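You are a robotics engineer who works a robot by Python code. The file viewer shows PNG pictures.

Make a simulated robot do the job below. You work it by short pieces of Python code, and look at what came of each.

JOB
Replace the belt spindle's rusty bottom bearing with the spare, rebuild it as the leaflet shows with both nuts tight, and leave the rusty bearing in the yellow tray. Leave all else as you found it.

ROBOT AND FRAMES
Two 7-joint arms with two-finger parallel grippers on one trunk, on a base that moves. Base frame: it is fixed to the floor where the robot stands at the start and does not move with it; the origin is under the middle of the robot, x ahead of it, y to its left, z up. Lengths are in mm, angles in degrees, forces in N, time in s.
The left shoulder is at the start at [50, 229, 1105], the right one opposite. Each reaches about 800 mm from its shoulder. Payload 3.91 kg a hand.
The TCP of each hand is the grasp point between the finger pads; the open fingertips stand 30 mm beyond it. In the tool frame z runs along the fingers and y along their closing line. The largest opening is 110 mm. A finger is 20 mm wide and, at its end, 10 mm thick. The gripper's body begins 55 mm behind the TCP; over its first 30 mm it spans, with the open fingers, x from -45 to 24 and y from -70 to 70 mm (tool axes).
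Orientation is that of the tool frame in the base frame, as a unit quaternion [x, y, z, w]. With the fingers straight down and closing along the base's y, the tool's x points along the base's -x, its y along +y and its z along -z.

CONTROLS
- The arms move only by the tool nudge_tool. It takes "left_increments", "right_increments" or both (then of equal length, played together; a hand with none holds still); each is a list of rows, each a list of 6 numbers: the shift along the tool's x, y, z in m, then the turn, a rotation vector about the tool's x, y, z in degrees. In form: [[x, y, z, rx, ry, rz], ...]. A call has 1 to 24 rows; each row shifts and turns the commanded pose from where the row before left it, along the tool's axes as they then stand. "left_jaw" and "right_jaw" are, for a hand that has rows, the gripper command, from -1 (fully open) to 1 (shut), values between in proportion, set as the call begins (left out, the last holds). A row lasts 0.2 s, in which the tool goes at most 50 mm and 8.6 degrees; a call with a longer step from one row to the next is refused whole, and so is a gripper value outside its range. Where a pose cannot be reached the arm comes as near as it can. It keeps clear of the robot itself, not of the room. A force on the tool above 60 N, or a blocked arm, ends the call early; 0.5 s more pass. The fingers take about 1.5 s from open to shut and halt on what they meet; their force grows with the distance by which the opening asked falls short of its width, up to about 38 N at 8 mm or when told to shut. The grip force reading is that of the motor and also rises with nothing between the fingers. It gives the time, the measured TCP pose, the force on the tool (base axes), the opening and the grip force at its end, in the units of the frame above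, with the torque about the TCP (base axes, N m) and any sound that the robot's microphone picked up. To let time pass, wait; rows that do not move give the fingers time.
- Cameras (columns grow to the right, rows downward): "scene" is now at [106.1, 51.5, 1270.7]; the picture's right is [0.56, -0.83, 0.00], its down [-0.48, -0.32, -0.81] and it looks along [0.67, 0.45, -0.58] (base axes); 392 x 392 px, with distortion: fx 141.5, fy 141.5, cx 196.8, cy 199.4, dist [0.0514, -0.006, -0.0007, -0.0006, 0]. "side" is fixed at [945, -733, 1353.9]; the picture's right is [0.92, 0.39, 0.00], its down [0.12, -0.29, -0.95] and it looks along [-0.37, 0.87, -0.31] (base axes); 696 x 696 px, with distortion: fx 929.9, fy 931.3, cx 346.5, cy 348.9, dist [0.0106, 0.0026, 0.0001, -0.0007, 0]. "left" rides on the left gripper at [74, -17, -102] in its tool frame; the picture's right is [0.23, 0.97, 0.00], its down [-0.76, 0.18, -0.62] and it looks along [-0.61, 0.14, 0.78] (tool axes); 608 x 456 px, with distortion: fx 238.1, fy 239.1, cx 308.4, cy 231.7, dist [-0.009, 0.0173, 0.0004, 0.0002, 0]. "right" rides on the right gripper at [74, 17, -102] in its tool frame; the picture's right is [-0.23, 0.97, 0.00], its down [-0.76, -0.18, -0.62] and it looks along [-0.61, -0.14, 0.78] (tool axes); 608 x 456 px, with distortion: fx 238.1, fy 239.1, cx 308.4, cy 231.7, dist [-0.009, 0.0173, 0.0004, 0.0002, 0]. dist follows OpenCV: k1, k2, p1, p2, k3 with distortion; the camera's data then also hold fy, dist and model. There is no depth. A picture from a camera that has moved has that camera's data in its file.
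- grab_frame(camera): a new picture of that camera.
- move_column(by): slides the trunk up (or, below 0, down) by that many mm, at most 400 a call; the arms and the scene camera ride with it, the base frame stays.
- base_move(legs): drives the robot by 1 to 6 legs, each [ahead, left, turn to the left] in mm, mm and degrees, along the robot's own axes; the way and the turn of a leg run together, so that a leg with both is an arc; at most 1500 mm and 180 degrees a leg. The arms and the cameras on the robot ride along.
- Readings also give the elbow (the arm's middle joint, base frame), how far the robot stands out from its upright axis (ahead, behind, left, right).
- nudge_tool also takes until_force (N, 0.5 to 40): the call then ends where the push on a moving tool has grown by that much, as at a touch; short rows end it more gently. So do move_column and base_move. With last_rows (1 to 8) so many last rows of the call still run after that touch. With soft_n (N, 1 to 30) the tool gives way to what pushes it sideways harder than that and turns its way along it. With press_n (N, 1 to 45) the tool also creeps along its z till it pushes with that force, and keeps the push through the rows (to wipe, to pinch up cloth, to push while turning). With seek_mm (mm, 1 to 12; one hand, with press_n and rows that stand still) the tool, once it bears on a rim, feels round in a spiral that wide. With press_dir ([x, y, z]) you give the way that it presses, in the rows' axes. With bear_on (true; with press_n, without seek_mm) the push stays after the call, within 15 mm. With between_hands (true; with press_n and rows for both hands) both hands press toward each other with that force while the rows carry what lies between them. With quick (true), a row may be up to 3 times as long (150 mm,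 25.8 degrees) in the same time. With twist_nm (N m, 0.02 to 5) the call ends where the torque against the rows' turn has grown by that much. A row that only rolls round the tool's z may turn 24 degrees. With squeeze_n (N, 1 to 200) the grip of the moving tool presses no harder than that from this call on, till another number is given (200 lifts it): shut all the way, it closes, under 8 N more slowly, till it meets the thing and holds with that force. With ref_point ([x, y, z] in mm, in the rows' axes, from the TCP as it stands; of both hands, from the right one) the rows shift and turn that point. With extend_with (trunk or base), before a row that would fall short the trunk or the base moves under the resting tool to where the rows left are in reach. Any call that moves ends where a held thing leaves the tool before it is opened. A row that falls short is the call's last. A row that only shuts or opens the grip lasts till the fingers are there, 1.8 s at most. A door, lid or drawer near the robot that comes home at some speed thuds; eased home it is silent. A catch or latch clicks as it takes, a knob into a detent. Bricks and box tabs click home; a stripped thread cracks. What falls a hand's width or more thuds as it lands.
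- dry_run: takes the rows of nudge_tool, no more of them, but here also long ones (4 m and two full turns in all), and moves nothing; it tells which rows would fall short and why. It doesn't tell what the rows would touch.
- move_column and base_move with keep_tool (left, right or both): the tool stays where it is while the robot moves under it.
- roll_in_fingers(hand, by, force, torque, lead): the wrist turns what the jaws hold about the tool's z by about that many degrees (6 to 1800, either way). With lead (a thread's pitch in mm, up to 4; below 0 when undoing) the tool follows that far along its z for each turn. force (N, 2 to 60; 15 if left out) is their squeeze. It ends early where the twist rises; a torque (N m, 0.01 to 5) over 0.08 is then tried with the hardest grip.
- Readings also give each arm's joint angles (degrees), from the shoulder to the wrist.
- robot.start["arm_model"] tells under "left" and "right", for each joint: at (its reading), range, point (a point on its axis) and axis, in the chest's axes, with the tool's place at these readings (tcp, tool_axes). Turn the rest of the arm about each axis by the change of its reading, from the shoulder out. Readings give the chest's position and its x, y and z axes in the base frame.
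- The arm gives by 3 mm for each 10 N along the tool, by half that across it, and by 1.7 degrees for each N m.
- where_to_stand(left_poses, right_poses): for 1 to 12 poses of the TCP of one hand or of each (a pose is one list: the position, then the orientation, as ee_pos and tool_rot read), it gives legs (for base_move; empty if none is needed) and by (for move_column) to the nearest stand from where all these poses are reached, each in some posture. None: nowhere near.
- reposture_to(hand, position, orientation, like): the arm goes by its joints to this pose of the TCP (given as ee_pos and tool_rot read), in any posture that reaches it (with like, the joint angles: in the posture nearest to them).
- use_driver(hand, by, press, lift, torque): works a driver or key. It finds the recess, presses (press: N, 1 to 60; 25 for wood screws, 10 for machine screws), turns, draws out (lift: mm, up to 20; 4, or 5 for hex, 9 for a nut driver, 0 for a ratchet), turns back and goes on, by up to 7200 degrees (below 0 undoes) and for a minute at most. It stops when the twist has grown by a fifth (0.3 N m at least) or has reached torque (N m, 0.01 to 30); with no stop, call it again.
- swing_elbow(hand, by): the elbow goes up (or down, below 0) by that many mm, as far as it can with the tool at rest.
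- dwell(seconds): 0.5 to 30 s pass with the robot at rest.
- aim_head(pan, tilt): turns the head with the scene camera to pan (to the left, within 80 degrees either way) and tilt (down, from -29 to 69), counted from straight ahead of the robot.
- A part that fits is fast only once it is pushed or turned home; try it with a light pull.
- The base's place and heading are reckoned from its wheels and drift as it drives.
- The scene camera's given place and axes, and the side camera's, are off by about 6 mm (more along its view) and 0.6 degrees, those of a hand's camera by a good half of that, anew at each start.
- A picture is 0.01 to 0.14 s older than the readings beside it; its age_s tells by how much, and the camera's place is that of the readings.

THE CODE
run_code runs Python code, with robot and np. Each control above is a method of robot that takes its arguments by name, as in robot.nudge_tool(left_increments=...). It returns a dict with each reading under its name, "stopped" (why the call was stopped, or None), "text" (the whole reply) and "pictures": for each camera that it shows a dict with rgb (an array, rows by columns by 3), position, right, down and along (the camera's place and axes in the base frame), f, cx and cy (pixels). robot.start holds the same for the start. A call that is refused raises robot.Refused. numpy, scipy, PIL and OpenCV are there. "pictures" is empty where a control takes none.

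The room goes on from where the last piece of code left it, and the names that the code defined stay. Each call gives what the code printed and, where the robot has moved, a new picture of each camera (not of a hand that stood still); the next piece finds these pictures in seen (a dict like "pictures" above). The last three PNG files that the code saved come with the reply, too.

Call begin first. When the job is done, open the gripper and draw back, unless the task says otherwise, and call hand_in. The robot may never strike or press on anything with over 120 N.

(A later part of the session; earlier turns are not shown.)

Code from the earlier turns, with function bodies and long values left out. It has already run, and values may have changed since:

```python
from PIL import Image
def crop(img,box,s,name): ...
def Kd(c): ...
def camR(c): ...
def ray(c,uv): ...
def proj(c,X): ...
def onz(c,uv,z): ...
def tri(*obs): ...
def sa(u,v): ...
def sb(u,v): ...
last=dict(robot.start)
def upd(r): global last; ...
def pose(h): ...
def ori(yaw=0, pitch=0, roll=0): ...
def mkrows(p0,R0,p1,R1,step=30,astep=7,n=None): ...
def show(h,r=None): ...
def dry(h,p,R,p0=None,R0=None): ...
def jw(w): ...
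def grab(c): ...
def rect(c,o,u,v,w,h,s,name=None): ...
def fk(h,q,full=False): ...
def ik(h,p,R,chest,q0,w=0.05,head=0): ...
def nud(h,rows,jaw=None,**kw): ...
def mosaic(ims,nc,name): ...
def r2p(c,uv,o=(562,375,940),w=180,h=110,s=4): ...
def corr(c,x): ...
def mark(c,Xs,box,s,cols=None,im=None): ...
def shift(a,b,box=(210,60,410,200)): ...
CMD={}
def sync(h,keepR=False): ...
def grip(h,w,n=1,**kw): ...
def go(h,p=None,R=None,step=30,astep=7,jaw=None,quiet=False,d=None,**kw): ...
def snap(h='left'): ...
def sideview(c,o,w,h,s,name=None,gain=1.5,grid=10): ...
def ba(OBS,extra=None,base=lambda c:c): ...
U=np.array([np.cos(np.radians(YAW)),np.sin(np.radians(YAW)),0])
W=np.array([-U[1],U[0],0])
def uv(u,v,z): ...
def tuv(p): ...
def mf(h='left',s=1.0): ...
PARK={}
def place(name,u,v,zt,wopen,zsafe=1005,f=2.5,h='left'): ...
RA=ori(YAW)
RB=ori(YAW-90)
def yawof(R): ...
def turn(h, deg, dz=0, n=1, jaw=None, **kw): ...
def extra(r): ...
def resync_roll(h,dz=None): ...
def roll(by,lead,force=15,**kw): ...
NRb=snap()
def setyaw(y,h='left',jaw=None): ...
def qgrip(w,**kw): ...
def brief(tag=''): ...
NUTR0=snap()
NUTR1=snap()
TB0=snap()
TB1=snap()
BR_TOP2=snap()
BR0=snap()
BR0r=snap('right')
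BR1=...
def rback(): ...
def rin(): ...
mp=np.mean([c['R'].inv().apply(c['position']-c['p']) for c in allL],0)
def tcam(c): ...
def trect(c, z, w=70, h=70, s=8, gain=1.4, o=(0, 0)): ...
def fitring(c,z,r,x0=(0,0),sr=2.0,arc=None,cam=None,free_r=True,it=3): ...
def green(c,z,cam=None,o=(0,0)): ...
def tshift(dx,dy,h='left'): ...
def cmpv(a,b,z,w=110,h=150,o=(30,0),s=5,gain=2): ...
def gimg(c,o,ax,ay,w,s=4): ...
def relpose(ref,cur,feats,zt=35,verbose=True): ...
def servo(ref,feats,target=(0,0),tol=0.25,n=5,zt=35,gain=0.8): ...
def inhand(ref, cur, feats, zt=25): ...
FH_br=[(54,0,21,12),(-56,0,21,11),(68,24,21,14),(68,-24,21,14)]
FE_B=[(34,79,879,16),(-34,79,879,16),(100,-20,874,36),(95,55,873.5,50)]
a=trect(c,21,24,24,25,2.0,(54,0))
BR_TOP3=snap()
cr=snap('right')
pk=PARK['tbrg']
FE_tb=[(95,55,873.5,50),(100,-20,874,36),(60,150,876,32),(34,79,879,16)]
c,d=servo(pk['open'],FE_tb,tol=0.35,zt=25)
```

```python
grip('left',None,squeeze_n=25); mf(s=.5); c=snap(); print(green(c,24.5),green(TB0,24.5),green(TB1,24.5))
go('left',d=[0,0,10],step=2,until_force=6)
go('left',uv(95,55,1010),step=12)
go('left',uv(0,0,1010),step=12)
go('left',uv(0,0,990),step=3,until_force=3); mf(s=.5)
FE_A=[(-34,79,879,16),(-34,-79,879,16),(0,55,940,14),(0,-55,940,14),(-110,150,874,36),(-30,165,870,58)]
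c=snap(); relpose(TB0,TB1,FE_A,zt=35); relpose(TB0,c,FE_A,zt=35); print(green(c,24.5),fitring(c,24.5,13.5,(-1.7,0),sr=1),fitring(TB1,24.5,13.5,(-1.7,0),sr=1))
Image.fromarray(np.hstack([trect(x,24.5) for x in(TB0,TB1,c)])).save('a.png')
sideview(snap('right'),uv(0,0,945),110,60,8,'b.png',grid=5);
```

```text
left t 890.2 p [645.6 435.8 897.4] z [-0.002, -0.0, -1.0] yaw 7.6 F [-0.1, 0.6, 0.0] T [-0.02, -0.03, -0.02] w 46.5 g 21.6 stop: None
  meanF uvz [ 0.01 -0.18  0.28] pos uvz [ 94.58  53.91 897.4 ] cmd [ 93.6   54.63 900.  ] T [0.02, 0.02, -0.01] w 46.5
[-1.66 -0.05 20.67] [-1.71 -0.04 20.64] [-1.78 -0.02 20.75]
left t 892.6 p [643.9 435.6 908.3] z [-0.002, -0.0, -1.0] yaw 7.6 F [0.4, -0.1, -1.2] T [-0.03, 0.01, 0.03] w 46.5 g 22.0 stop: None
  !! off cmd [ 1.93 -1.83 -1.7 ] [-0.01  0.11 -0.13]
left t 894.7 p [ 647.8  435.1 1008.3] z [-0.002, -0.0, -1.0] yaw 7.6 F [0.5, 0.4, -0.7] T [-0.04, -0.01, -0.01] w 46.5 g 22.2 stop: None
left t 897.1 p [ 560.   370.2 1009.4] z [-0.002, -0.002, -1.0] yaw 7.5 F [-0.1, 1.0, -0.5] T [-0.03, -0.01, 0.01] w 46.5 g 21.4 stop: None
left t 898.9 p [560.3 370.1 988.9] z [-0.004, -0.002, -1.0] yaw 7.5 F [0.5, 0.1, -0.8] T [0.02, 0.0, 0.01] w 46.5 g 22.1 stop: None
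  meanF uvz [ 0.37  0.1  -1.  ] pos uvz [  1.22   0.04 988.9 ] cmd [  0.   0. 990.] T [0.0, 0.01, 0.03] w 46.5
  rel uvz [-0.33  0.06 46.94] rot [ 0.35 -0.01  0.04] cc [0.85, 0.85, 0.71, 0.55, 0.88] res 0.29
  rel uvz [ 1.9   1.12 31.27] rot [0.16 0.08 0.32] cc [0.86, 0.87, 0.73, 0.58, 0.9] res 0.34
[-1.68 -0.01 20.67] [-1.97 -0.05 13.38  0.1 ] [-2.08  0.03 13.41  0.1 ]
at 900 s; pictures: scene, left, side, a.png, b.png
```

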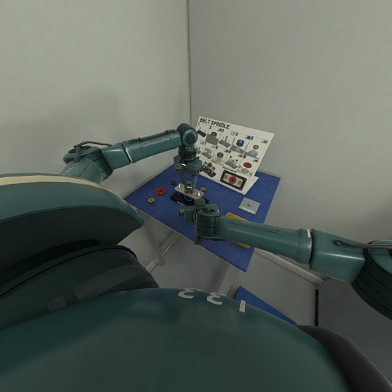

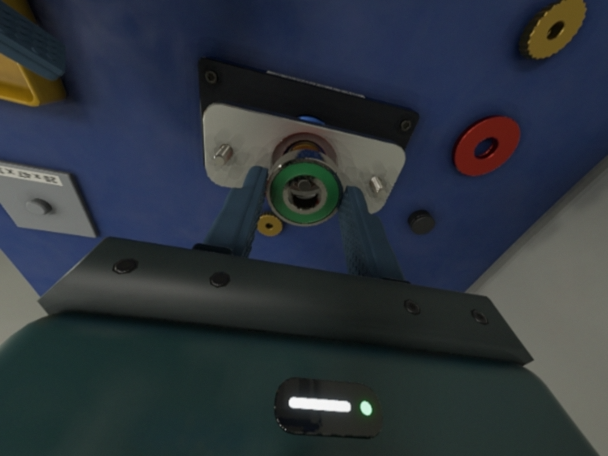

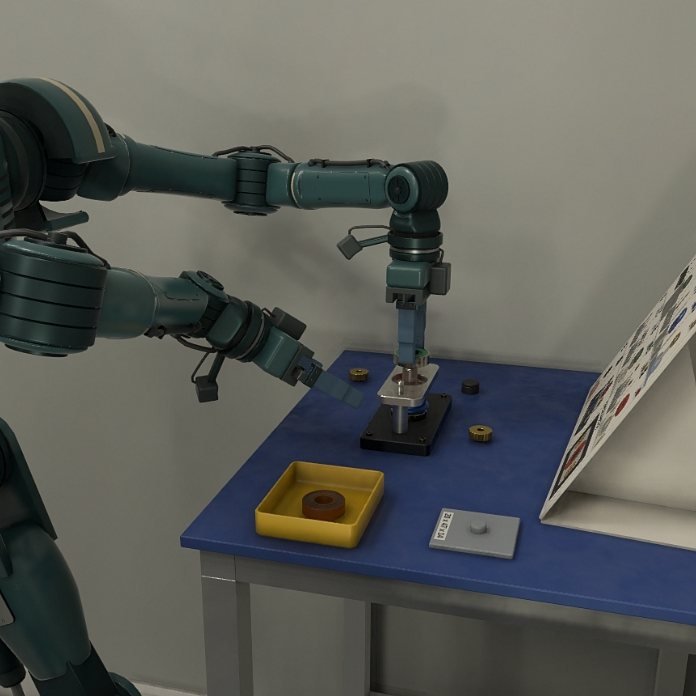

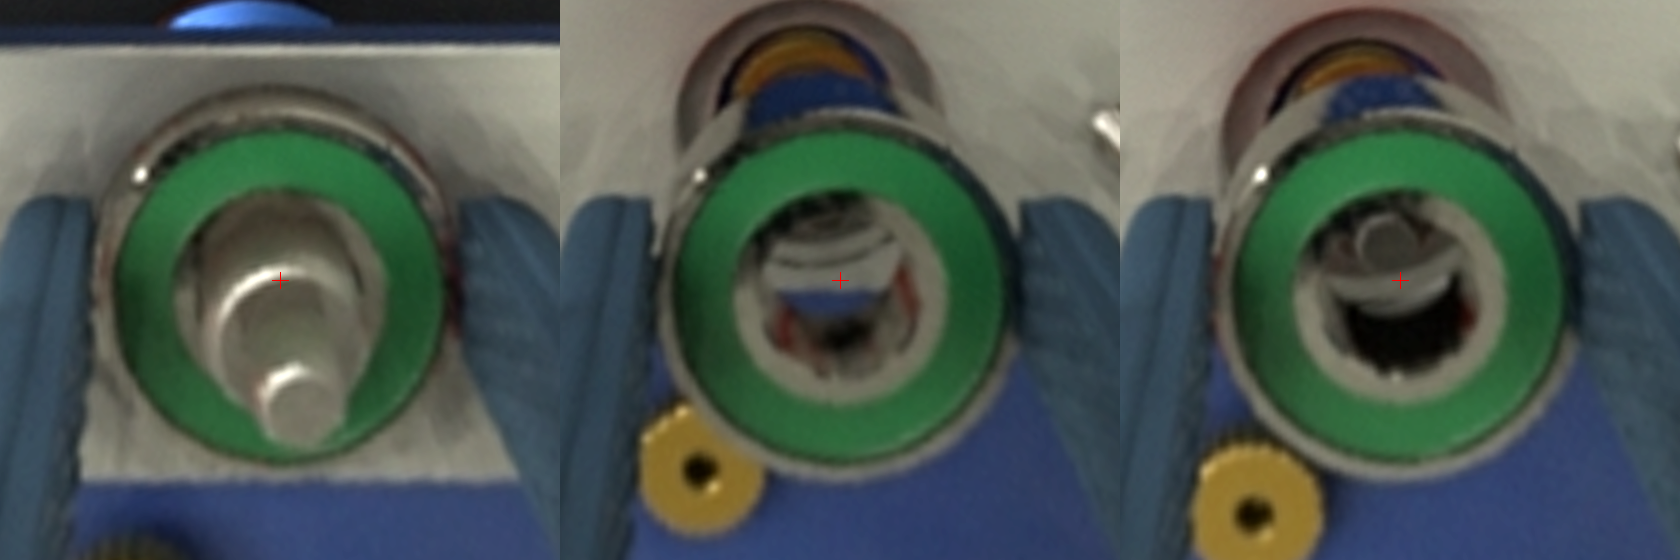

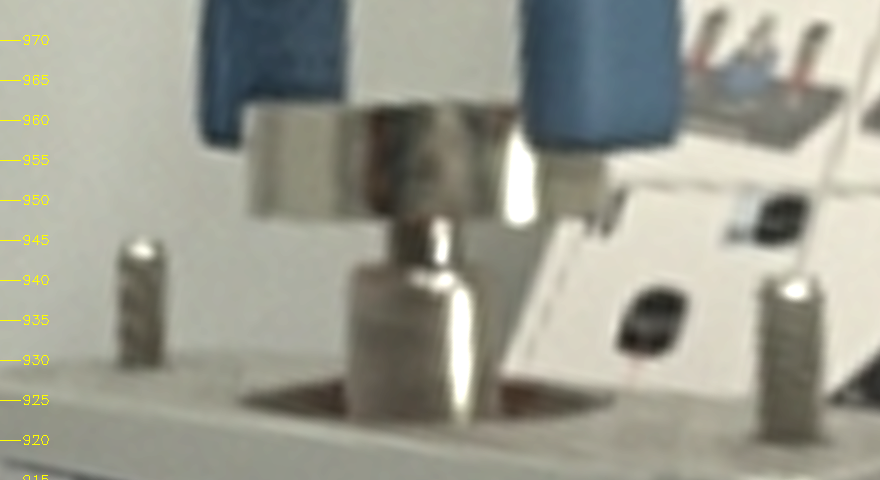

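```python
FE_A=[(-34,79,879,16),(-34,-79,879,16),(-25,66,927,16),(-25,-66,927,16),(25,66,927,16),(-30,165,870,58)]
go('left',d=[0,0,-3],quiet=True)
c,d=servo(TB0,FE_A,(0,0),tol=0.3,zt=38,n=6)
r=go('left',d=[0,0,-16],step=0.7,until_force=4); mf(s=.5); c=snap(); d,_=relpose(TB0,c,FE_A,zt=38)
if not r['stopped']:
    c,d=servo(TB0,FE_A,(0,0),tol=0.3,zt=38,n=4)
    r=go('left',d=[0,0,-14],step=0.6,until_force=5); mf(s=.5); c=snap(); d,_=relpose(TB0,c,FE_A,zt=38)
sideview(snap('right'),uv(0,0,940),110,50,8,'b.png',grid=5);
```

```text
rel uvz [ 1.03  1.11 27.46] rot [ 0.24 -0.01  0.18] cc [0.88, 0.84, 0.85, 0.86, 0.42, 0.92] res 0.79
  rel uvz [ 0.74 -0.22 27.97] rot [ 0.29 -0.07  0.2 ] cc [0.88, 0.88, 0.85, 0.84, 0.43, 0.91] res 0.98
  rel uvz [-0.02 -0.71 28.57] rot [ 0.33 -0.04  0.17] cc [0.87, 0.85, 0.86, 0.84, 0.46, 0.91] res 1.12
  rel uvz [-0.47  0.08 28.14] rot [0.26 0.02 0.22] cc [0.85, 0.85, 0.85, 0.84, 0.48, 0.91] res 0.77
  rel uvz [-0.49 -0.05 28.07] rot [ 0.23 -0.05  0.19] cc [0.85, 0.85, 0.86, 0.84, 0.47, 0.9] res 0.73
  !! off cmd [ 2.31  0.15 -2.2 ] [-0.13  0.22 -0.25]
  rel uvz [ 0.39  0.52 27.64] rot [ 0.25 -0.09  0.19] cc [0.88, 0.88, 0.86, 0.84, 0.46, 0.91] res 1.0
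left t 911.2 p [560.4 369.9 970.1] z [-0.004, -0.002, -1.0] yaw 7.5 F [-1.4, -0.1, -1.0] T [0.0, 0.03, -0.02] w 46.5 g 21.9 stop: None
  meanF uvz [-0.55  0.13 -0.98] pos uvz [  1.32   0.02 969.7 ] cmd [ -0.64  -0.17 971.  ] T [0.01, 0.02, 0.0] w 46.5
  rel uvz [ 0.38  0.3  11.18] rot [ 0.08 -0.09  0.25] cc [0.89, 0.89, 0.88, 0.94, 0.89, 0.94] res 0.46
  rel uvz [ 0.39  0.29 11.18] rot [ 0.07 -0.08  0.24] cc [0.89, 0.89, 0.88, 0.93, 0.89, 0.94] res 0.45
  rel uvz [ 0.39  0.28 11.21] rot [ 0.06 -0.07  0.25] cc [0.89, 0.88, 0.88, 0.94, 0.89, 0.94] res 0.47
  rel uvz [ 0.09  0.09 11.57] rot [ 0.02 -0.03  0.25] cc [0.89, 0.88, 0.87, 0.93, 0.89, 0.94] res 0.45
  >> stopped in row 24 (left hand): the force on the tool changed by as much as was asked; the commanded pose now lies on the row's line, as far along as the tool got
left t 920.1 p [558.8 368.9 957.8] z [-0.002, -0.002, -1.0] yaw 7.5 F [-0.1, -0.2, 1.2] T [0.02, -0.02, 0.01] w 46.5 g 21.8 stop: stopped in row 24 (left hand): the force on the tool changed by as much as was asked; the commanded pose now lies on the row's line, as far along as the tool got
  meanF uvz [-0.2   0.2   0.12] pos uvz [ -0.4   -0.75 957.8 ] cmd [ -1.26  -0.63 957.8 ] T [0.05, 0.03, 0.0] w 46.5
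  rel uvz [-0.35 -0.08  0.41] rot [ 0.04 -0.09  0.22] cc [0.92, 0.89, 0.97, 0.98, 0.98, 0.96] res 0.29
at 922 s; pictures: scene, left, side, b.png
```

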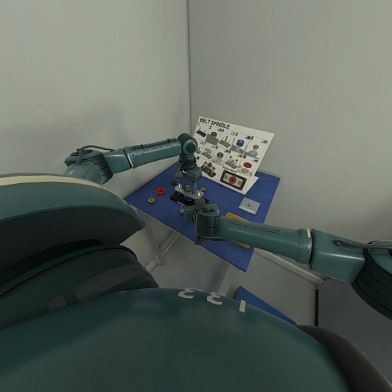

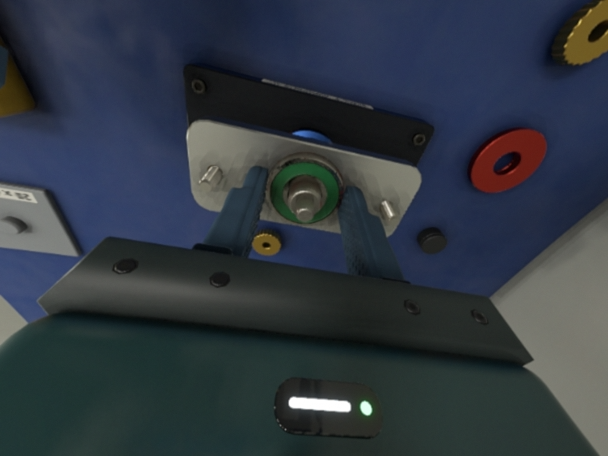

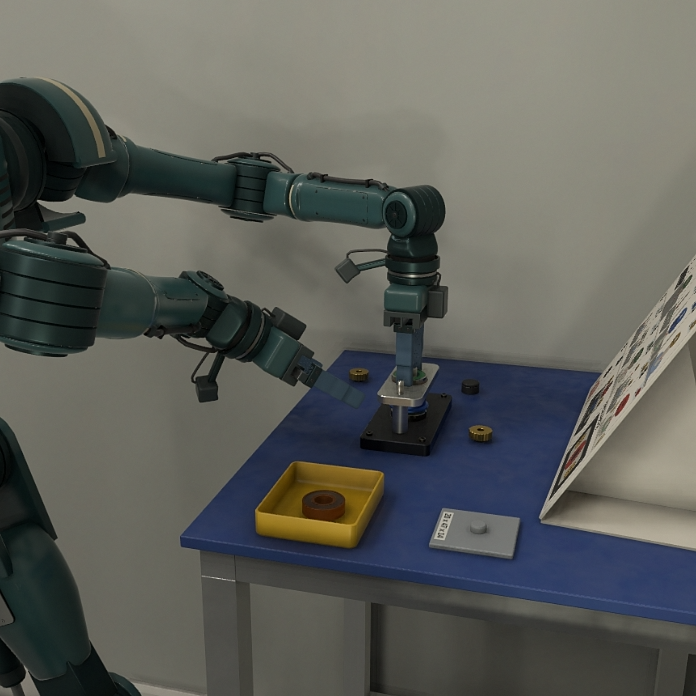

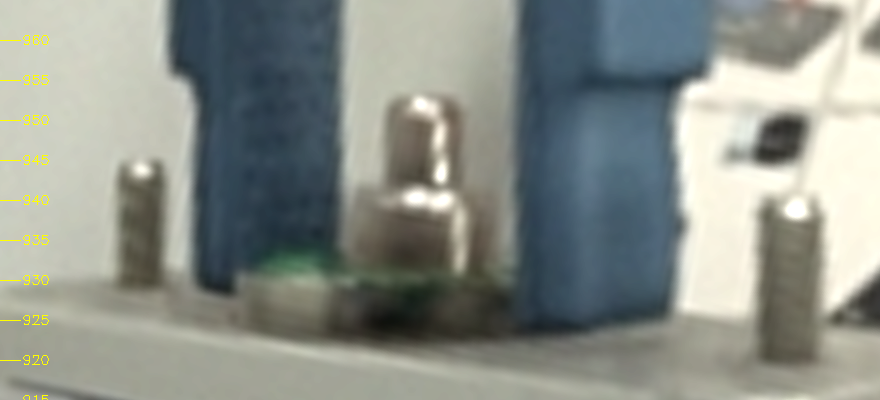

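```python
r=go('left',d=[0,0,-2.5],step=0.4,until_force=6); mf(s=.5)
grip('left',56,2); go('left',uv(0,0,1005),step=7); TB_TOP2=snap(); TBr2=snap('right')
pk=PARK['nutR']
go('left',uv(100,-20,1005),RB,jaw=jw(42),step=15)
go('left',uv(100,-20,924),step=12); c=snap()
FE_nR=[(100,-20,874,36),(60,150,876,32),(34,79,879,16),(34,-79,879,16)]
relpose(pk['up'],c,FE_nR,zt=50)
go('left',uv(100,-20,900),step=3,until_force=3)
c,d=servo(pk['open'],FE_nR,tol=0.35,zt=25)
def nutfit(c,z=23.5):
    return fitring(c,z,14.6,(-2,0),sr=2.5),fitring(c,z,4,(-2,0),sr=1.8)
print(nutfit(pk['open']),nutfit(c))
mosaic([trect(x,23.5,50,50,10) for x in(NUTR0,pk['open'],c)],3,'a.png')
```

```text
>> stopped in row 7 (left hand): the force on the tool changed by as much as was asked; the commanded pose now lies on the row's line, as far along as the tool got
left t 923.7 p [558.8 368.9 957.8] z [-0.002, -0.002, -1.0] yaw 7.5 F [-0.2, 0.1, -0.4] T [0.04, -0.02, -0.01] w 46.5 g 21.6 stop: stopped in row 7 (left hand): the force on the tool changed by as much as was asked; the commanded pose now lies on the row's line, as far along as the tool got
  meanF uvz [ 0.07 -0.13  0.68] pos uvz [ -0.4   -0.75 957.8 ] cmd [ -1.26  -0.63 957.8 ] T [0.05, -0.01, -0.02] w 46.5
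left t 925.0 p [558.7 368.9 957.8] z [-0.002, -0.002, -1.0] yaw 7.5 F [-0.3, -0.3, 0.7] T [0.0, -0.01, -0.01] w 56.4 g 0.0 stop: None
left t 926.8 p [ 561.2  370.4 1004.8] z [-0.002, -0.002, -1.0] yaw 7.5 F [-0.1, -0.1, 0.0] T [-0.01, 0.03, 0.03] w 56.4 g 0.0 stop: None
left t 930.8 p [ 662.3  363.8 1006. ] z [-0.004, -0.002, -1.0] yaw -82.5 F [-0.4, 0.4, 0.0] T [-0.02, 0.0, 0.01] w 42.0 g 0.1 stop: None
left t 932.7 p [662.5 364.5 924.7] z [-0.003, -0.003, -1.0] yaw -82.5 F [-0.1, -0.5, -0.8] T [0.03, -0.01, -0.01] w 42.0 g 0.0 stop: None
  rel uvz [1.64 0.87 1.03] rot [-0.03  0.01  0.1 ] cc [0.97, 0.97] res 0.03
left t 935.3 p [662.8 361.7 898.5] z [-0.003, -0.003, -1.0] yaw -82.5 F [0.6, 0.8, 0.2] T [0.02, -0.03, 0.0] w 42.0 g 0.2 stop: None
  rel uvz [1.85 0.61 2.57] rot [-0.07  0.04  0.21] cc [0.97, 0.63] res 0.05
  rel uvz [ 0.11 -0.66  1.98] rot [-0.03  0.01  0.08] cc [0.98, 0.62] res 0.02
  rel uvz [-0.35 -0.11  1.31] rot [ 0.   -0.01 -0.01] cc [0.98, 0.72] res 0.0
  rel uvz [0.53 0.54 1.79] rot [-0.02  0.01  0.07] cc [0.98, 0.78] res 0.02
  rel uvz [-0.37 -0.11  1.32] rot [ 0.   -0.01 -0.01] cc [0.98, 0.73] res 0.0
(array([-1.38,  0.  , 14.33,  0.17]), array([-1.5 , -0.  ,  4.44,  0.01])) (array([-0.52,  0.24, 14.09,  0.15]), array([-0.66,  0.21,  4.36,  0.  ]))
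at 940 s; pictures: scene, left, side, a.png
```

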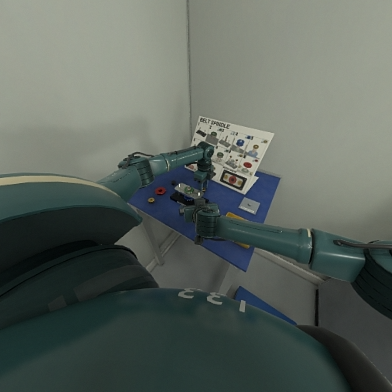

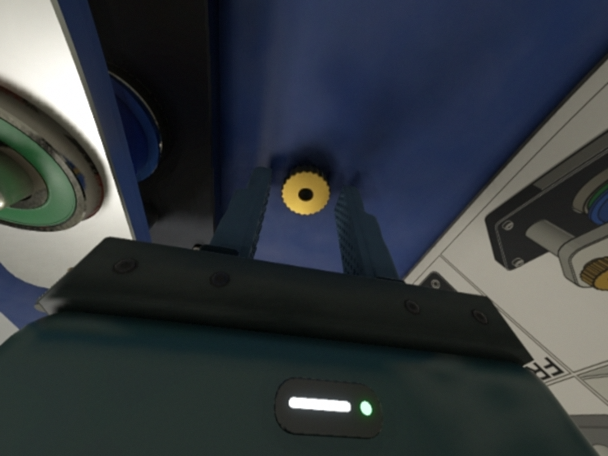

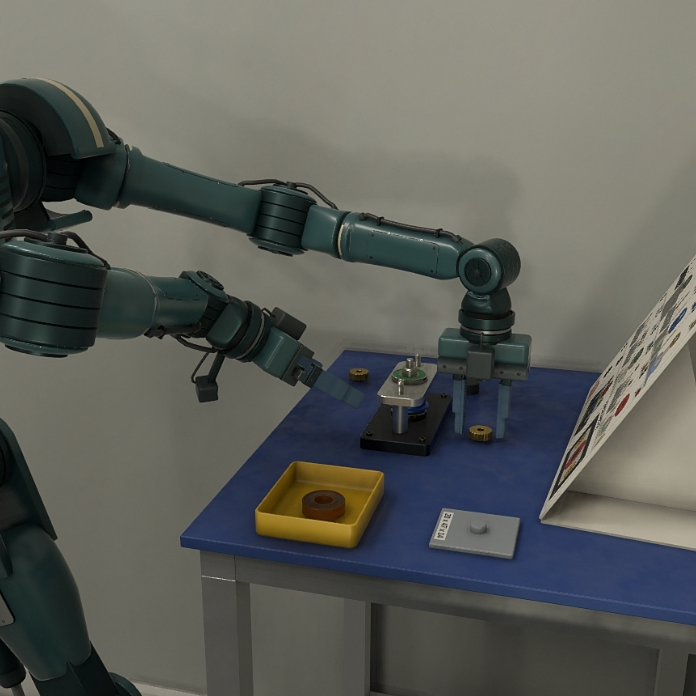

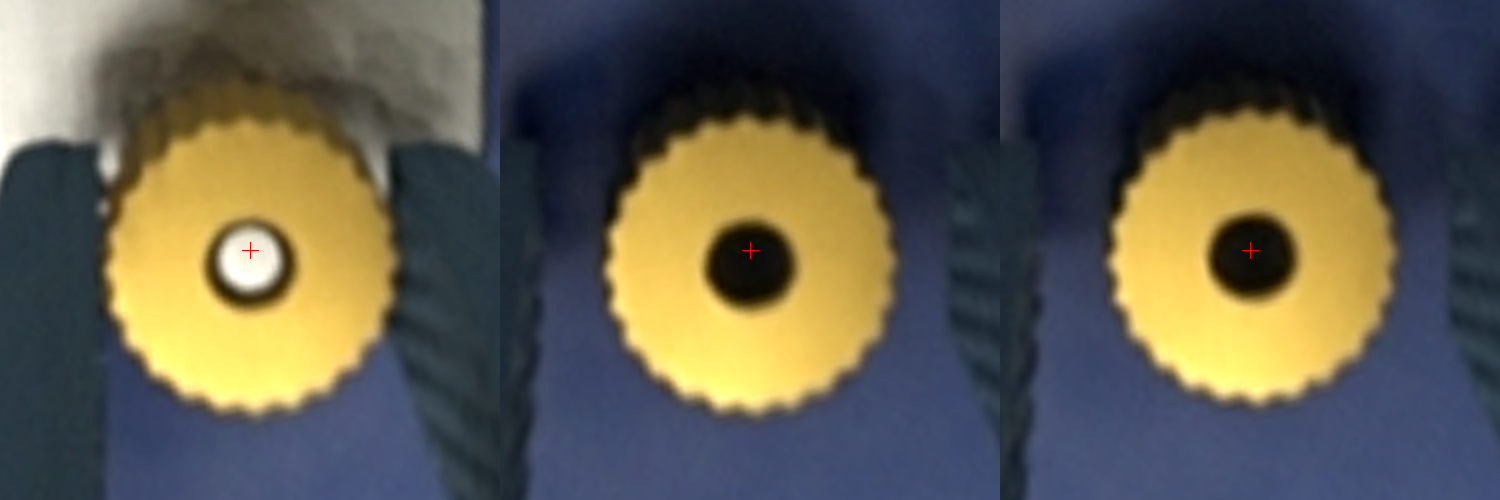

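```python
go('left',d=[0,0,-1.6],quiet=True); c=snap(); relpose(pk['open'],c,FE_nR,zt=25); print(nutfit(c))
grip('left',None,squeeze_n=15); c=snap(); print(nutfit(c),nutfit(NUTR1))
go('left',d=[0,0,10],step=2,until_force=6)
go('left',uv(100,-20,1005),step=12)
go('left',uv(-0.5,-55.5,1005),step=12)
go('left',uv(-0.5,-55.5,987),step=3,until_force=3); mf(s=.5)
FE_R=[(0,0,932.5,50),(0,0,954,13),(25,-66,927,14),(-25,-66,927,14),(-34,-79,879,16)]
c=snap(); relpose(NUTR0,NUTR1,FE_R,zt=38); relpose(NUTR0,c,FE_R,zt=38); print(nutfit(c),nutfit(NUTR1))
Image.fromarray(np.hstack([trect(x,23.5,80,130,5,o=(25,0)) for x in(NUTR0,NUTR1,c)])).save('a.png')
sideview(snap('right'),uv(0,-55,945),60,50,10,'b.png',grid=5);
```

```text
rel uvz [-0.37 -0.16  0.25] rot [ 0.01 -0.01 -0.01] cc [0.98, 0.88] res 0.01
(array([-1.05,  0.34, 14.24,  0.13]), array([-1.19,  0.29,  4.36,  0.01]))
left t 942.1 p [659.5 362.1 899.1] z [-0.003, -0.003, -1.0] yaw -82.5 F [0.6, 0.9, 0.1] T [-0.01, -0.03, -0.01] w 28.9 g 14.1 stop: None
(array([-0.98, -0.07, 14.2 ,  0.17]), array([-1.15, -0.1 ,  4.4 ,  0.  ])) (array([-1.48,  0.01, 14.28,  0.14]), array([-1.49,  0.04,  4.51,  0.08]))
left t 944.0 p [661.2 363.3 909.1] z [-0.001, -0.004, -1.0] yaw -82.5 F [0.4, 0.1, -0.5] T [0.0, 0.01, -0.03] w 28.9 g 14.2 stop: None
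left t 946.2 p [ 661.2  363.8 1005.2] z [-0.003, -0.003, -1.0] yaw -82.5 F [0.9, -0.3, 0.1] T [0.03, 0.05, -0.01] w 28.8 g 13.8 stop: None
left t 948.3 p [ 566.6  315.8 1003.6] z [-0.001, -0.004, -1.0] yaw -82.5 F [0.4, -0.8, -0.5] T [-0.01, 0.0, -0.01] w 28.8 g 14.2 stop: None
  !! off cmd [ 3.26 -1.13 -1.  ] [-0.17  0.15 -0.16]
left t 949.8 p [569.3 313.5 986. ] z [-0.003, -0.003, -1.0] yaw -82.5 F [0.3, -0.1, 0.0] T [-0.02, -0.02, -0.01] w 28.8 g 14.5 stop: None
  meanF uvz [ 0.18  0.19 -0.41] pos uvz [  2.48 -57.05 986.1 ] cmd [ -0.5 -55.5 987. ] T [0.02, 0.0, -0.01] w 28.8
  rel uvz [-0.14 -1.85  8.05] rot [ 2.3  -1.64  0.12] cc [0.44, 0.57, 0.45, 0.59, 0.7] res 2.32
  rel uvz [ 0.35 -1.96  6.7 ] rot [ 1.67 -0.2   1.11] cc [0.63, 0.79, 0.54, 0.64] res 1.36
(array([-1.11, -0.08, 14.18,  0.23]), array([-1.09, -0.08,  4.48,  0.  ])) (array([-1.48,  0.01, 14.28,  0.14]), array([-1.49,  0.04,  4.51,  0.08]))
at 951 s; pictures: scene, left, side, a.png, b.png
```

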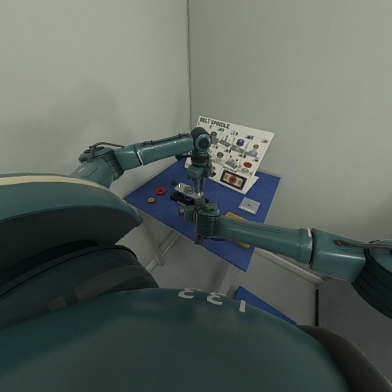

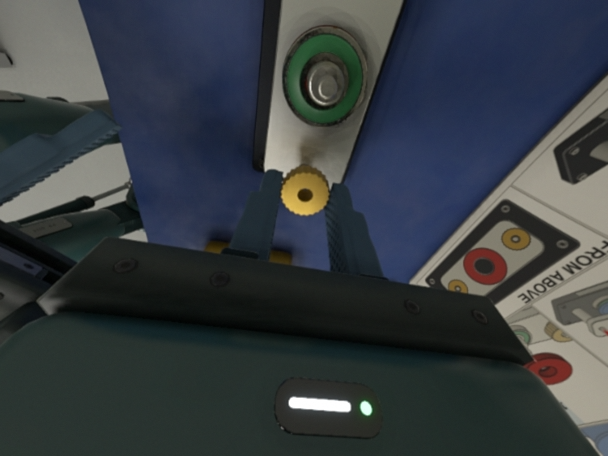

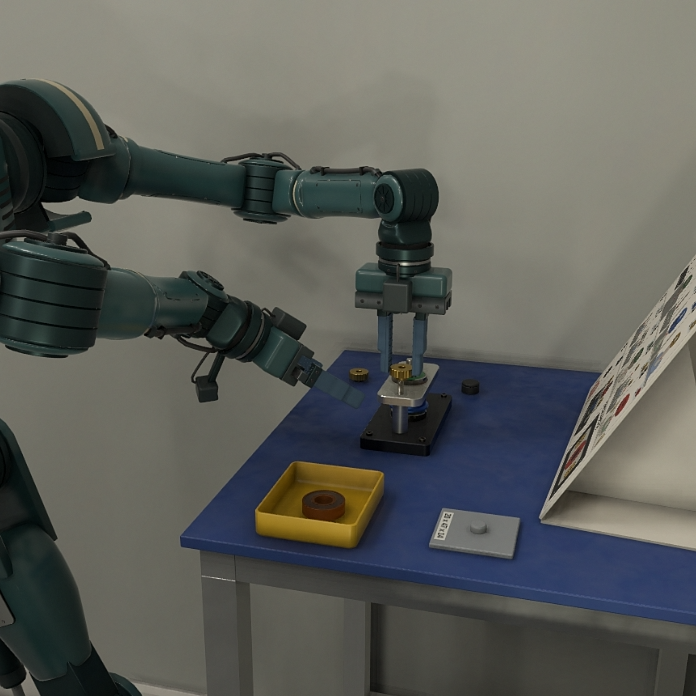

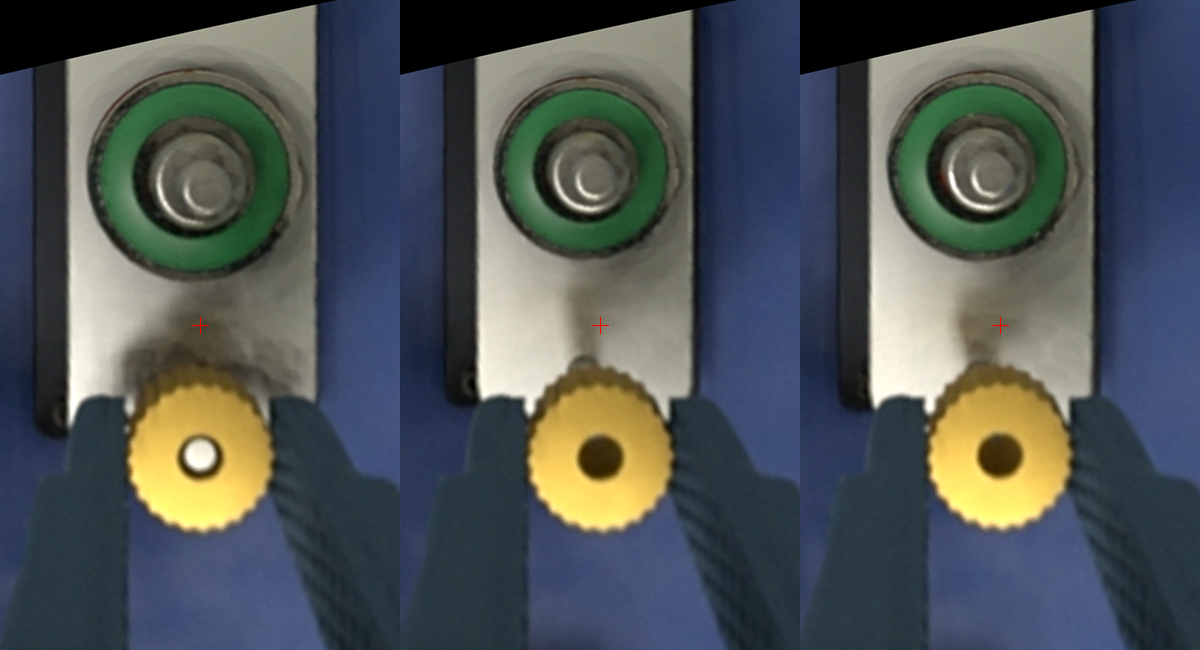

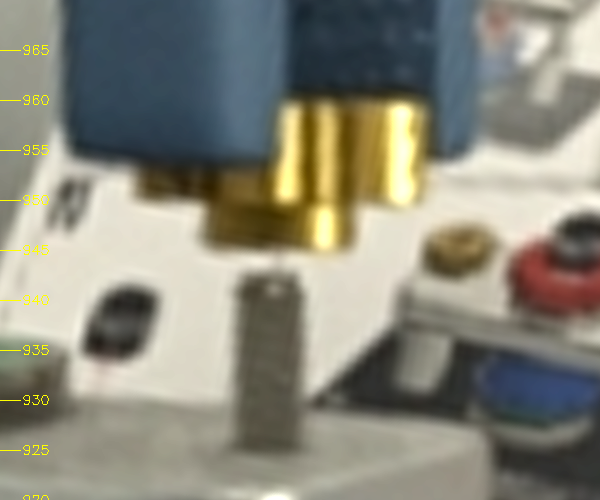

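```python
def ringpose(c,x0,z0,r0=20.9):
    z=z0; ctr=np.array(x0,float)
    for k in range(4):
        g=green(c,z,o=tuple(ctr)); ctr=g[:2]
        k_=r0/g[2]; z=mp[2]+(z-mp[2])*k_; ctr=mp[:2]+(ctr-mp[:2])*k_
    return np.r_[ctr,z].round(2)
def rp(c,vs): 
    return ringpose(c,(-vs,0),c['cmd'][0][2]-932.5)
for x in (NRb,NUTR0,NUTR1,c): print(rp(x,-55),x['cmd'][0][2],nutfit(x)[1])
FE_R=[(0,0,932.5,52),(29,-20,927,14),(-29,-20,927,14),(29,10,927,14)]
```

```text
[52.21 -0.18 31.68] 964.5 [-2.64 -0.02  4.66  0.09]
[53.17  0.19 36.73] 968.5 [-0.93 -0.05  3.04  0.03]
[52.6   0.33 58.92] 990.5 [-1.49  0.04  4.51  0.08]
[53.62 -1.34 52.88] 987.0 [-1.09 -0.08  4.48  0.  ]
at 951 s; pictures: none, as the robot has not moved
```

```python
def servo_ring(vs,target,tol=0.35,n=5,gain=0.7):
    for k in range(n):
        c=snap(); q=rp(c,vs); e=q[:2]-np.array(target); print('  ring',q,'err',e)
        if np.abs(e).max()<tol or k==n-1: break
        tshift(*(gain*e))
    return c
c=servo_ring(-55,(53.2,0.1))
a=sideview(snap('right'),uv(0,-55,945),60,50,10,grid=5)
r=go('left',d=[0,0,-21],step=0.9,until_force=3); mf(s=.5); c=snap(); print(rp(c,-55))
b=sideview(snap('right'),uv(0,-55,945),60,50,10,grid=5); mosaic([a,b],2,'b.png')
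```

```text
ring [53.61 -1.33 52.95] err [ 0.41 -1.43]
  ring [53.19  0.02 53.83] err [-0.01 -0.08]
  >> stopped in row 8 (left hand): the force on the tool changed by as much as was asked; the commanded pose now lies on the row's line, as far along as the tool got
left t 955.4 p [567.1 313.7 981.3] z [-0.003, -0.003, -1.0] yaw -82.5 F [0.9, -1.0, -0.4] T [-0.03, -0.01, -0.01] w 28.8 g 13.6 stop: stopped in row 8 (left hand): the force on the tool changed by as much as was asked; the commanded pose now lies on the row's line, as far along as the tool got
  meanF uvz [ 0.54 -0.72 -0.53] pos uvz [  0.42 -56.57 981.4 ] cmd [ -1.5  -55.21 981.3 ] T [0.01, -0.02, -0.02] w 28.8
[52.58  0.27 49.38]
at 957 s; pictures: scene, left, side, b.png
```

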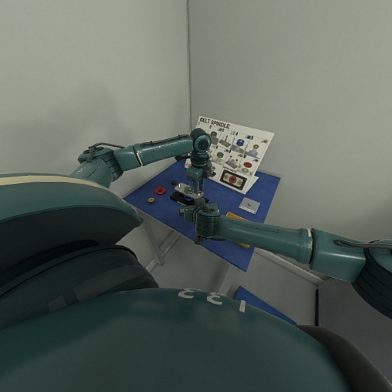

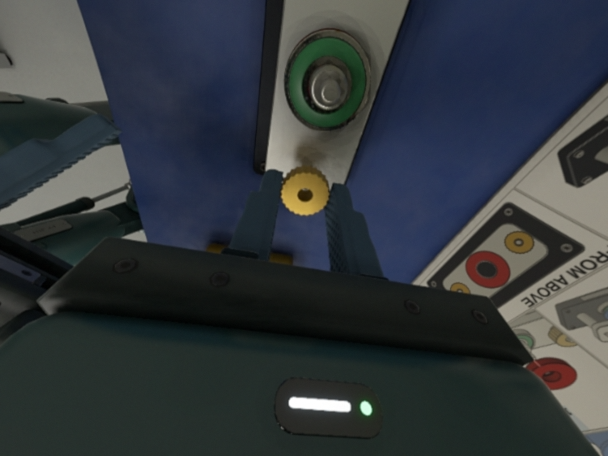

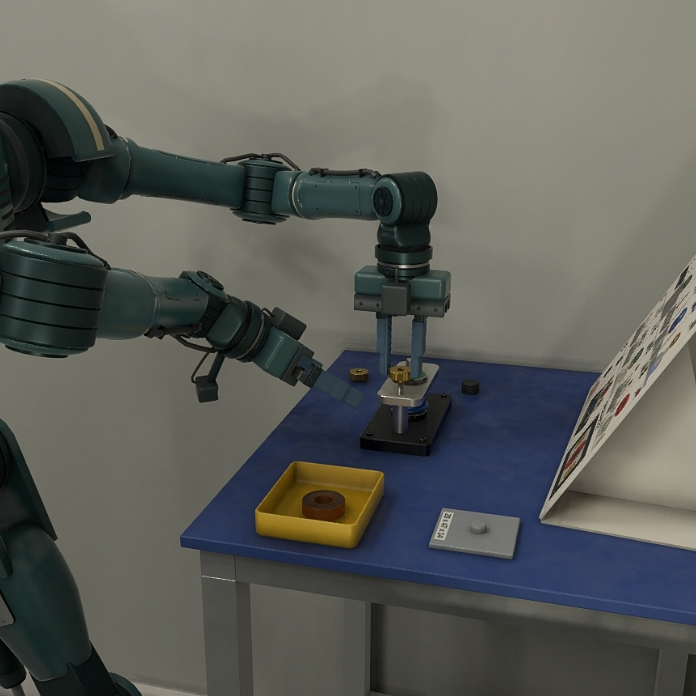

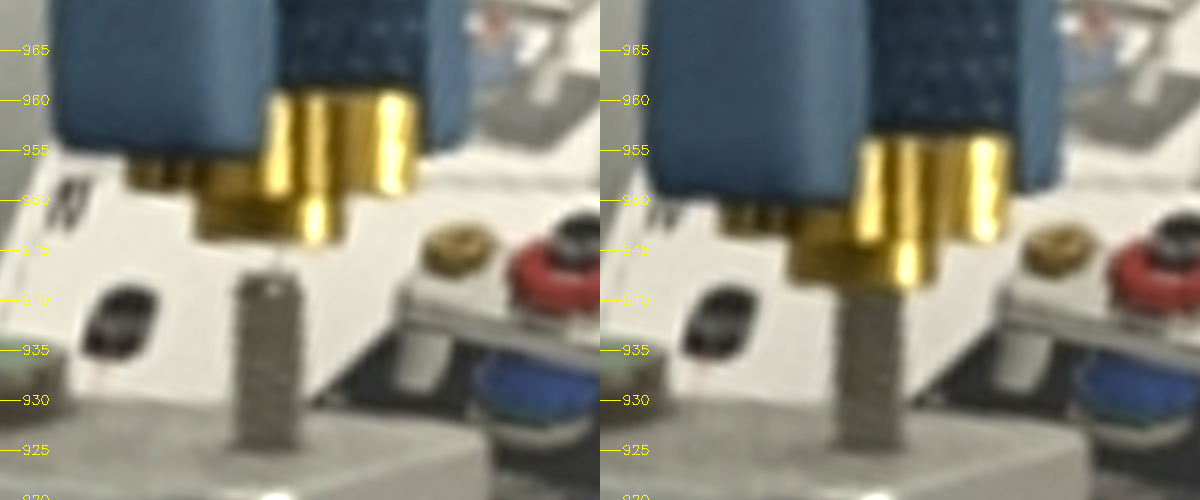

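```python
go('left',d=0.3*U-0.6*W,quiet=True); mf(s=.5); c=snap(); print(rp(c,-55))
r=go('left',d=[0,0,-17],step=0.75,until_force=4); mf(s=.5); c=snap(); print(rp(c,-55))
sideview(snap('right'),uv(0,-55,945),60,50,10,'b.png',grid=5);
```

```text
meanF uvz [ 0.07  0.42 -0.84] pos uvz [  0.34 -56.45 981.6 ] cmd [ -1.2  -55.81 981.3 ] T [0.0, -0.01, -0.03] w 28.8
[52.57  0.25 49.3 ]
  >> stopped in row 19 (left hand): the force on the tool changed by as much as was asked; the commanded pose now lies on the row's line, as far along as the tool got
left t 962.5 p [567.8 314.3 970.6] z [0.002, -0.001, -1.0] yaw -82.5 F [3.0, 1.9, 0.2] T [0.07, -0.01, 0.01] w 28.8 g 15.0 stop: stopped in row 19 (left hand): the force on the tool changed by as much as was asked; the commanded pose now lies on the row's line, as far along as the tool got
  meanF uvz [2.97 1.   0.79] pos uvz [  1.2  -56.07 970.6 ] cmd [ -1.2  -55.81 970.6 ] T [0.01, -0.03, 0.04] w 28.8
[53.02 -0.43 37.9 ]
at 964 s; pictures: scene, left, side, b.png
```

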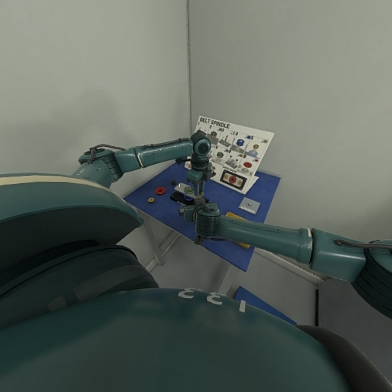

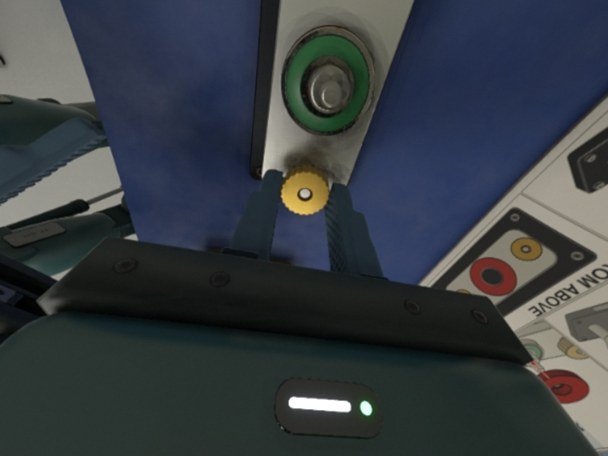

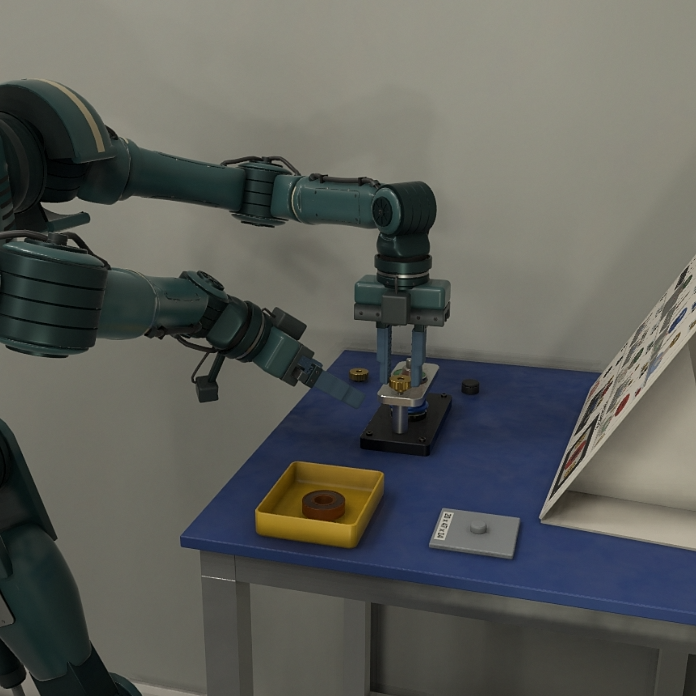

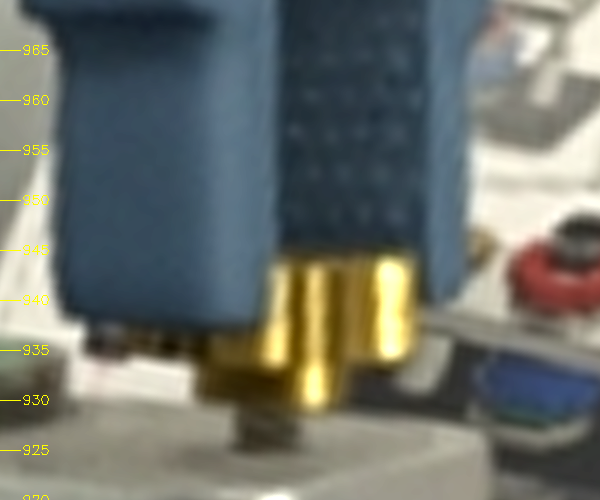

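```python
go('left',d=0.6*U+0.2*W+np.array([0,0,-0.8]),quiet=True); mf(s=.5)
r=turn('left',-40,-0.2,4,twist_nm=0.2); brief('start'); qgrip(38)
p=CMD['left'][0]; go('left',[p[0],p[1],968.5],quiet=True)
ims=[]
def nview(vs): return sideview(snap('right'),uv(0,vs,936),40,36,10,grid=5)
def stroke_in(tw=0.15,dz=-0.65):
    setyaw(60); qgrip(None,squeeze_n=15); r=turn('left',-180,dz,12,twist_nm=tw); brief(); return r
ims.append(nview(-55))
for k in range(4):
    r=stroke_in(); qgrip(38)
    if k%2: ims.append(nview(-55))
    if r['stopped']: break
mosaic(ims,len(ims),'a.png')
```

```text
meanF uvz [2.81 1.12 0.24] pos uvz [  1.2  -56.07 970.6 ] cmd [ -0.6  -55.61 969.8 ] T [0.05, -0.03, 0.01] w 28.8
start yaw -122.5 uvz [  0.83 -55.81 970.4 ] F [-0.1, -0.1, 0.7] Tz 0.04 w 28.8 g 13.5
 yaw -120.0 uvz [  2.12 -54.48 968.4 ] F [-0.2, 2.8, 1.5] Tz 0.02 w 29.0 g 13.7
 yaw -119.9 uvz [  1.11 -53.73 966.  ] F [1.7, 2.3, 0.9] Tz 0.01 w 28.7 g 14.5
 yaw -120.3 uvz [  0.81 -55.21 965.1 ] F [-2.1, 1.3, 0.6] Tz 0.02 w 28.8 g 14.1
 yaw -120.0 uvz [  2.05 -54.97 964.5 ] F [2.4, 3.7, 3.7] Tz 0.03 w 29.1 g 14.1
at 995 s; pictures: scene, left, side, a.png
```

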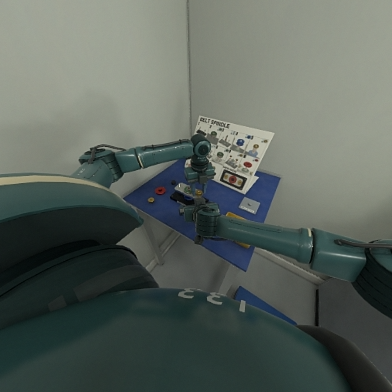

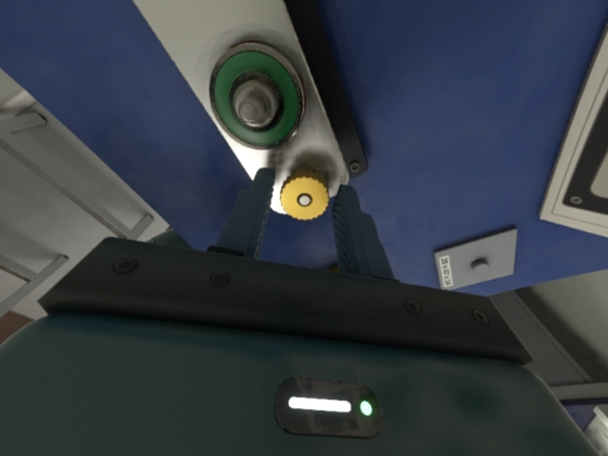

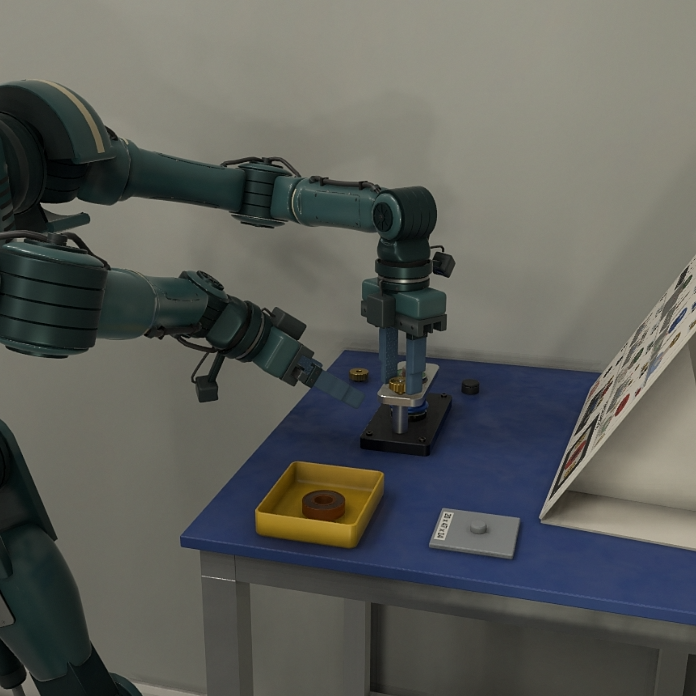

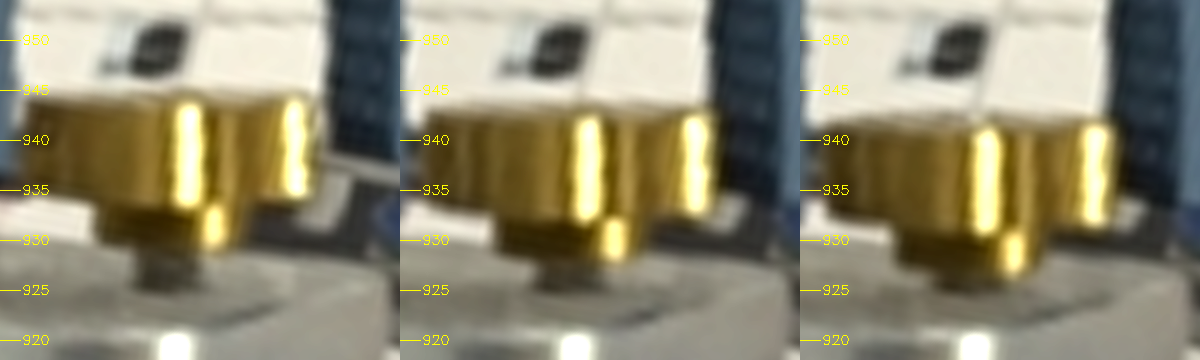

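```python
go('left',d=0.2*U+0.3*W+np.array([0,0,1.2]),quiet=True); print(tuv(CMD['left'][0]))
ims=[]
for k in range(6):
    r=stroke_in(); 
    if r['stopped']: break
    qgrip(38); go('left',d=[0,0,0.65],quiet=True)
mf(); print(last['left_ft_torque'])
sideview(snap('right'),uv(0,-55,936),60,36,12,'a.png',grid=5);
```

```text
!! off cmd [ 0.29  1.57 -2.7 ] [-0.02  0.26  0.1 ]
[ -0.4  -55.31 967.1 ]
 yaw -119.9 uvz [  1.02 -54.43 963.8 ] F [-0.3, 2.6, 0.8] Tz 0.02 w 28.8 g 14.8
  !! off cmd [ 1.19 -2.23 -3.  ] [-0.06  0.1  -0.16]
 yaw -120.3 uvz [  0.17 -54.01 964.6 ] F [-0.3, 1.1, 2.2] Tz 0.07 w 29.1 g 14.6
  !! off cmd [-0.11  0.07 -3.9 ] [-0.16  0.04  0.  ]
 yaw -120.0 uvz [  1.78 -54.73 964.6 ] F [2.2, 1.6, 0.9] Tz 0.0 w 28.8 g 14.7
  !! off cmd [ 0.69  0.47 -5.2 ] [-0.21  0.14 -0.1 ]
  >> stopped in row 12 (left hand): the torque grew by the amount asked; the commanded pose is now the measured one
 yaw -105.8 uvz [  0.58 -54.67 962.4 ] F [0.2, 0.1, 0.6] Tz -0.11 w 29.0 g 14.8
  meanF uvz [-0.15  0.33  0.49] pos uvz [  0.58 -54.67 962.4 ] cmd [ -0.4  -55.31 966.5 ] T [0.02, -0.02, -0.06] w 29.0
[0.02, -0.02, -0.06]
at 1024 s; pictures: scene, left, side, a.png
```

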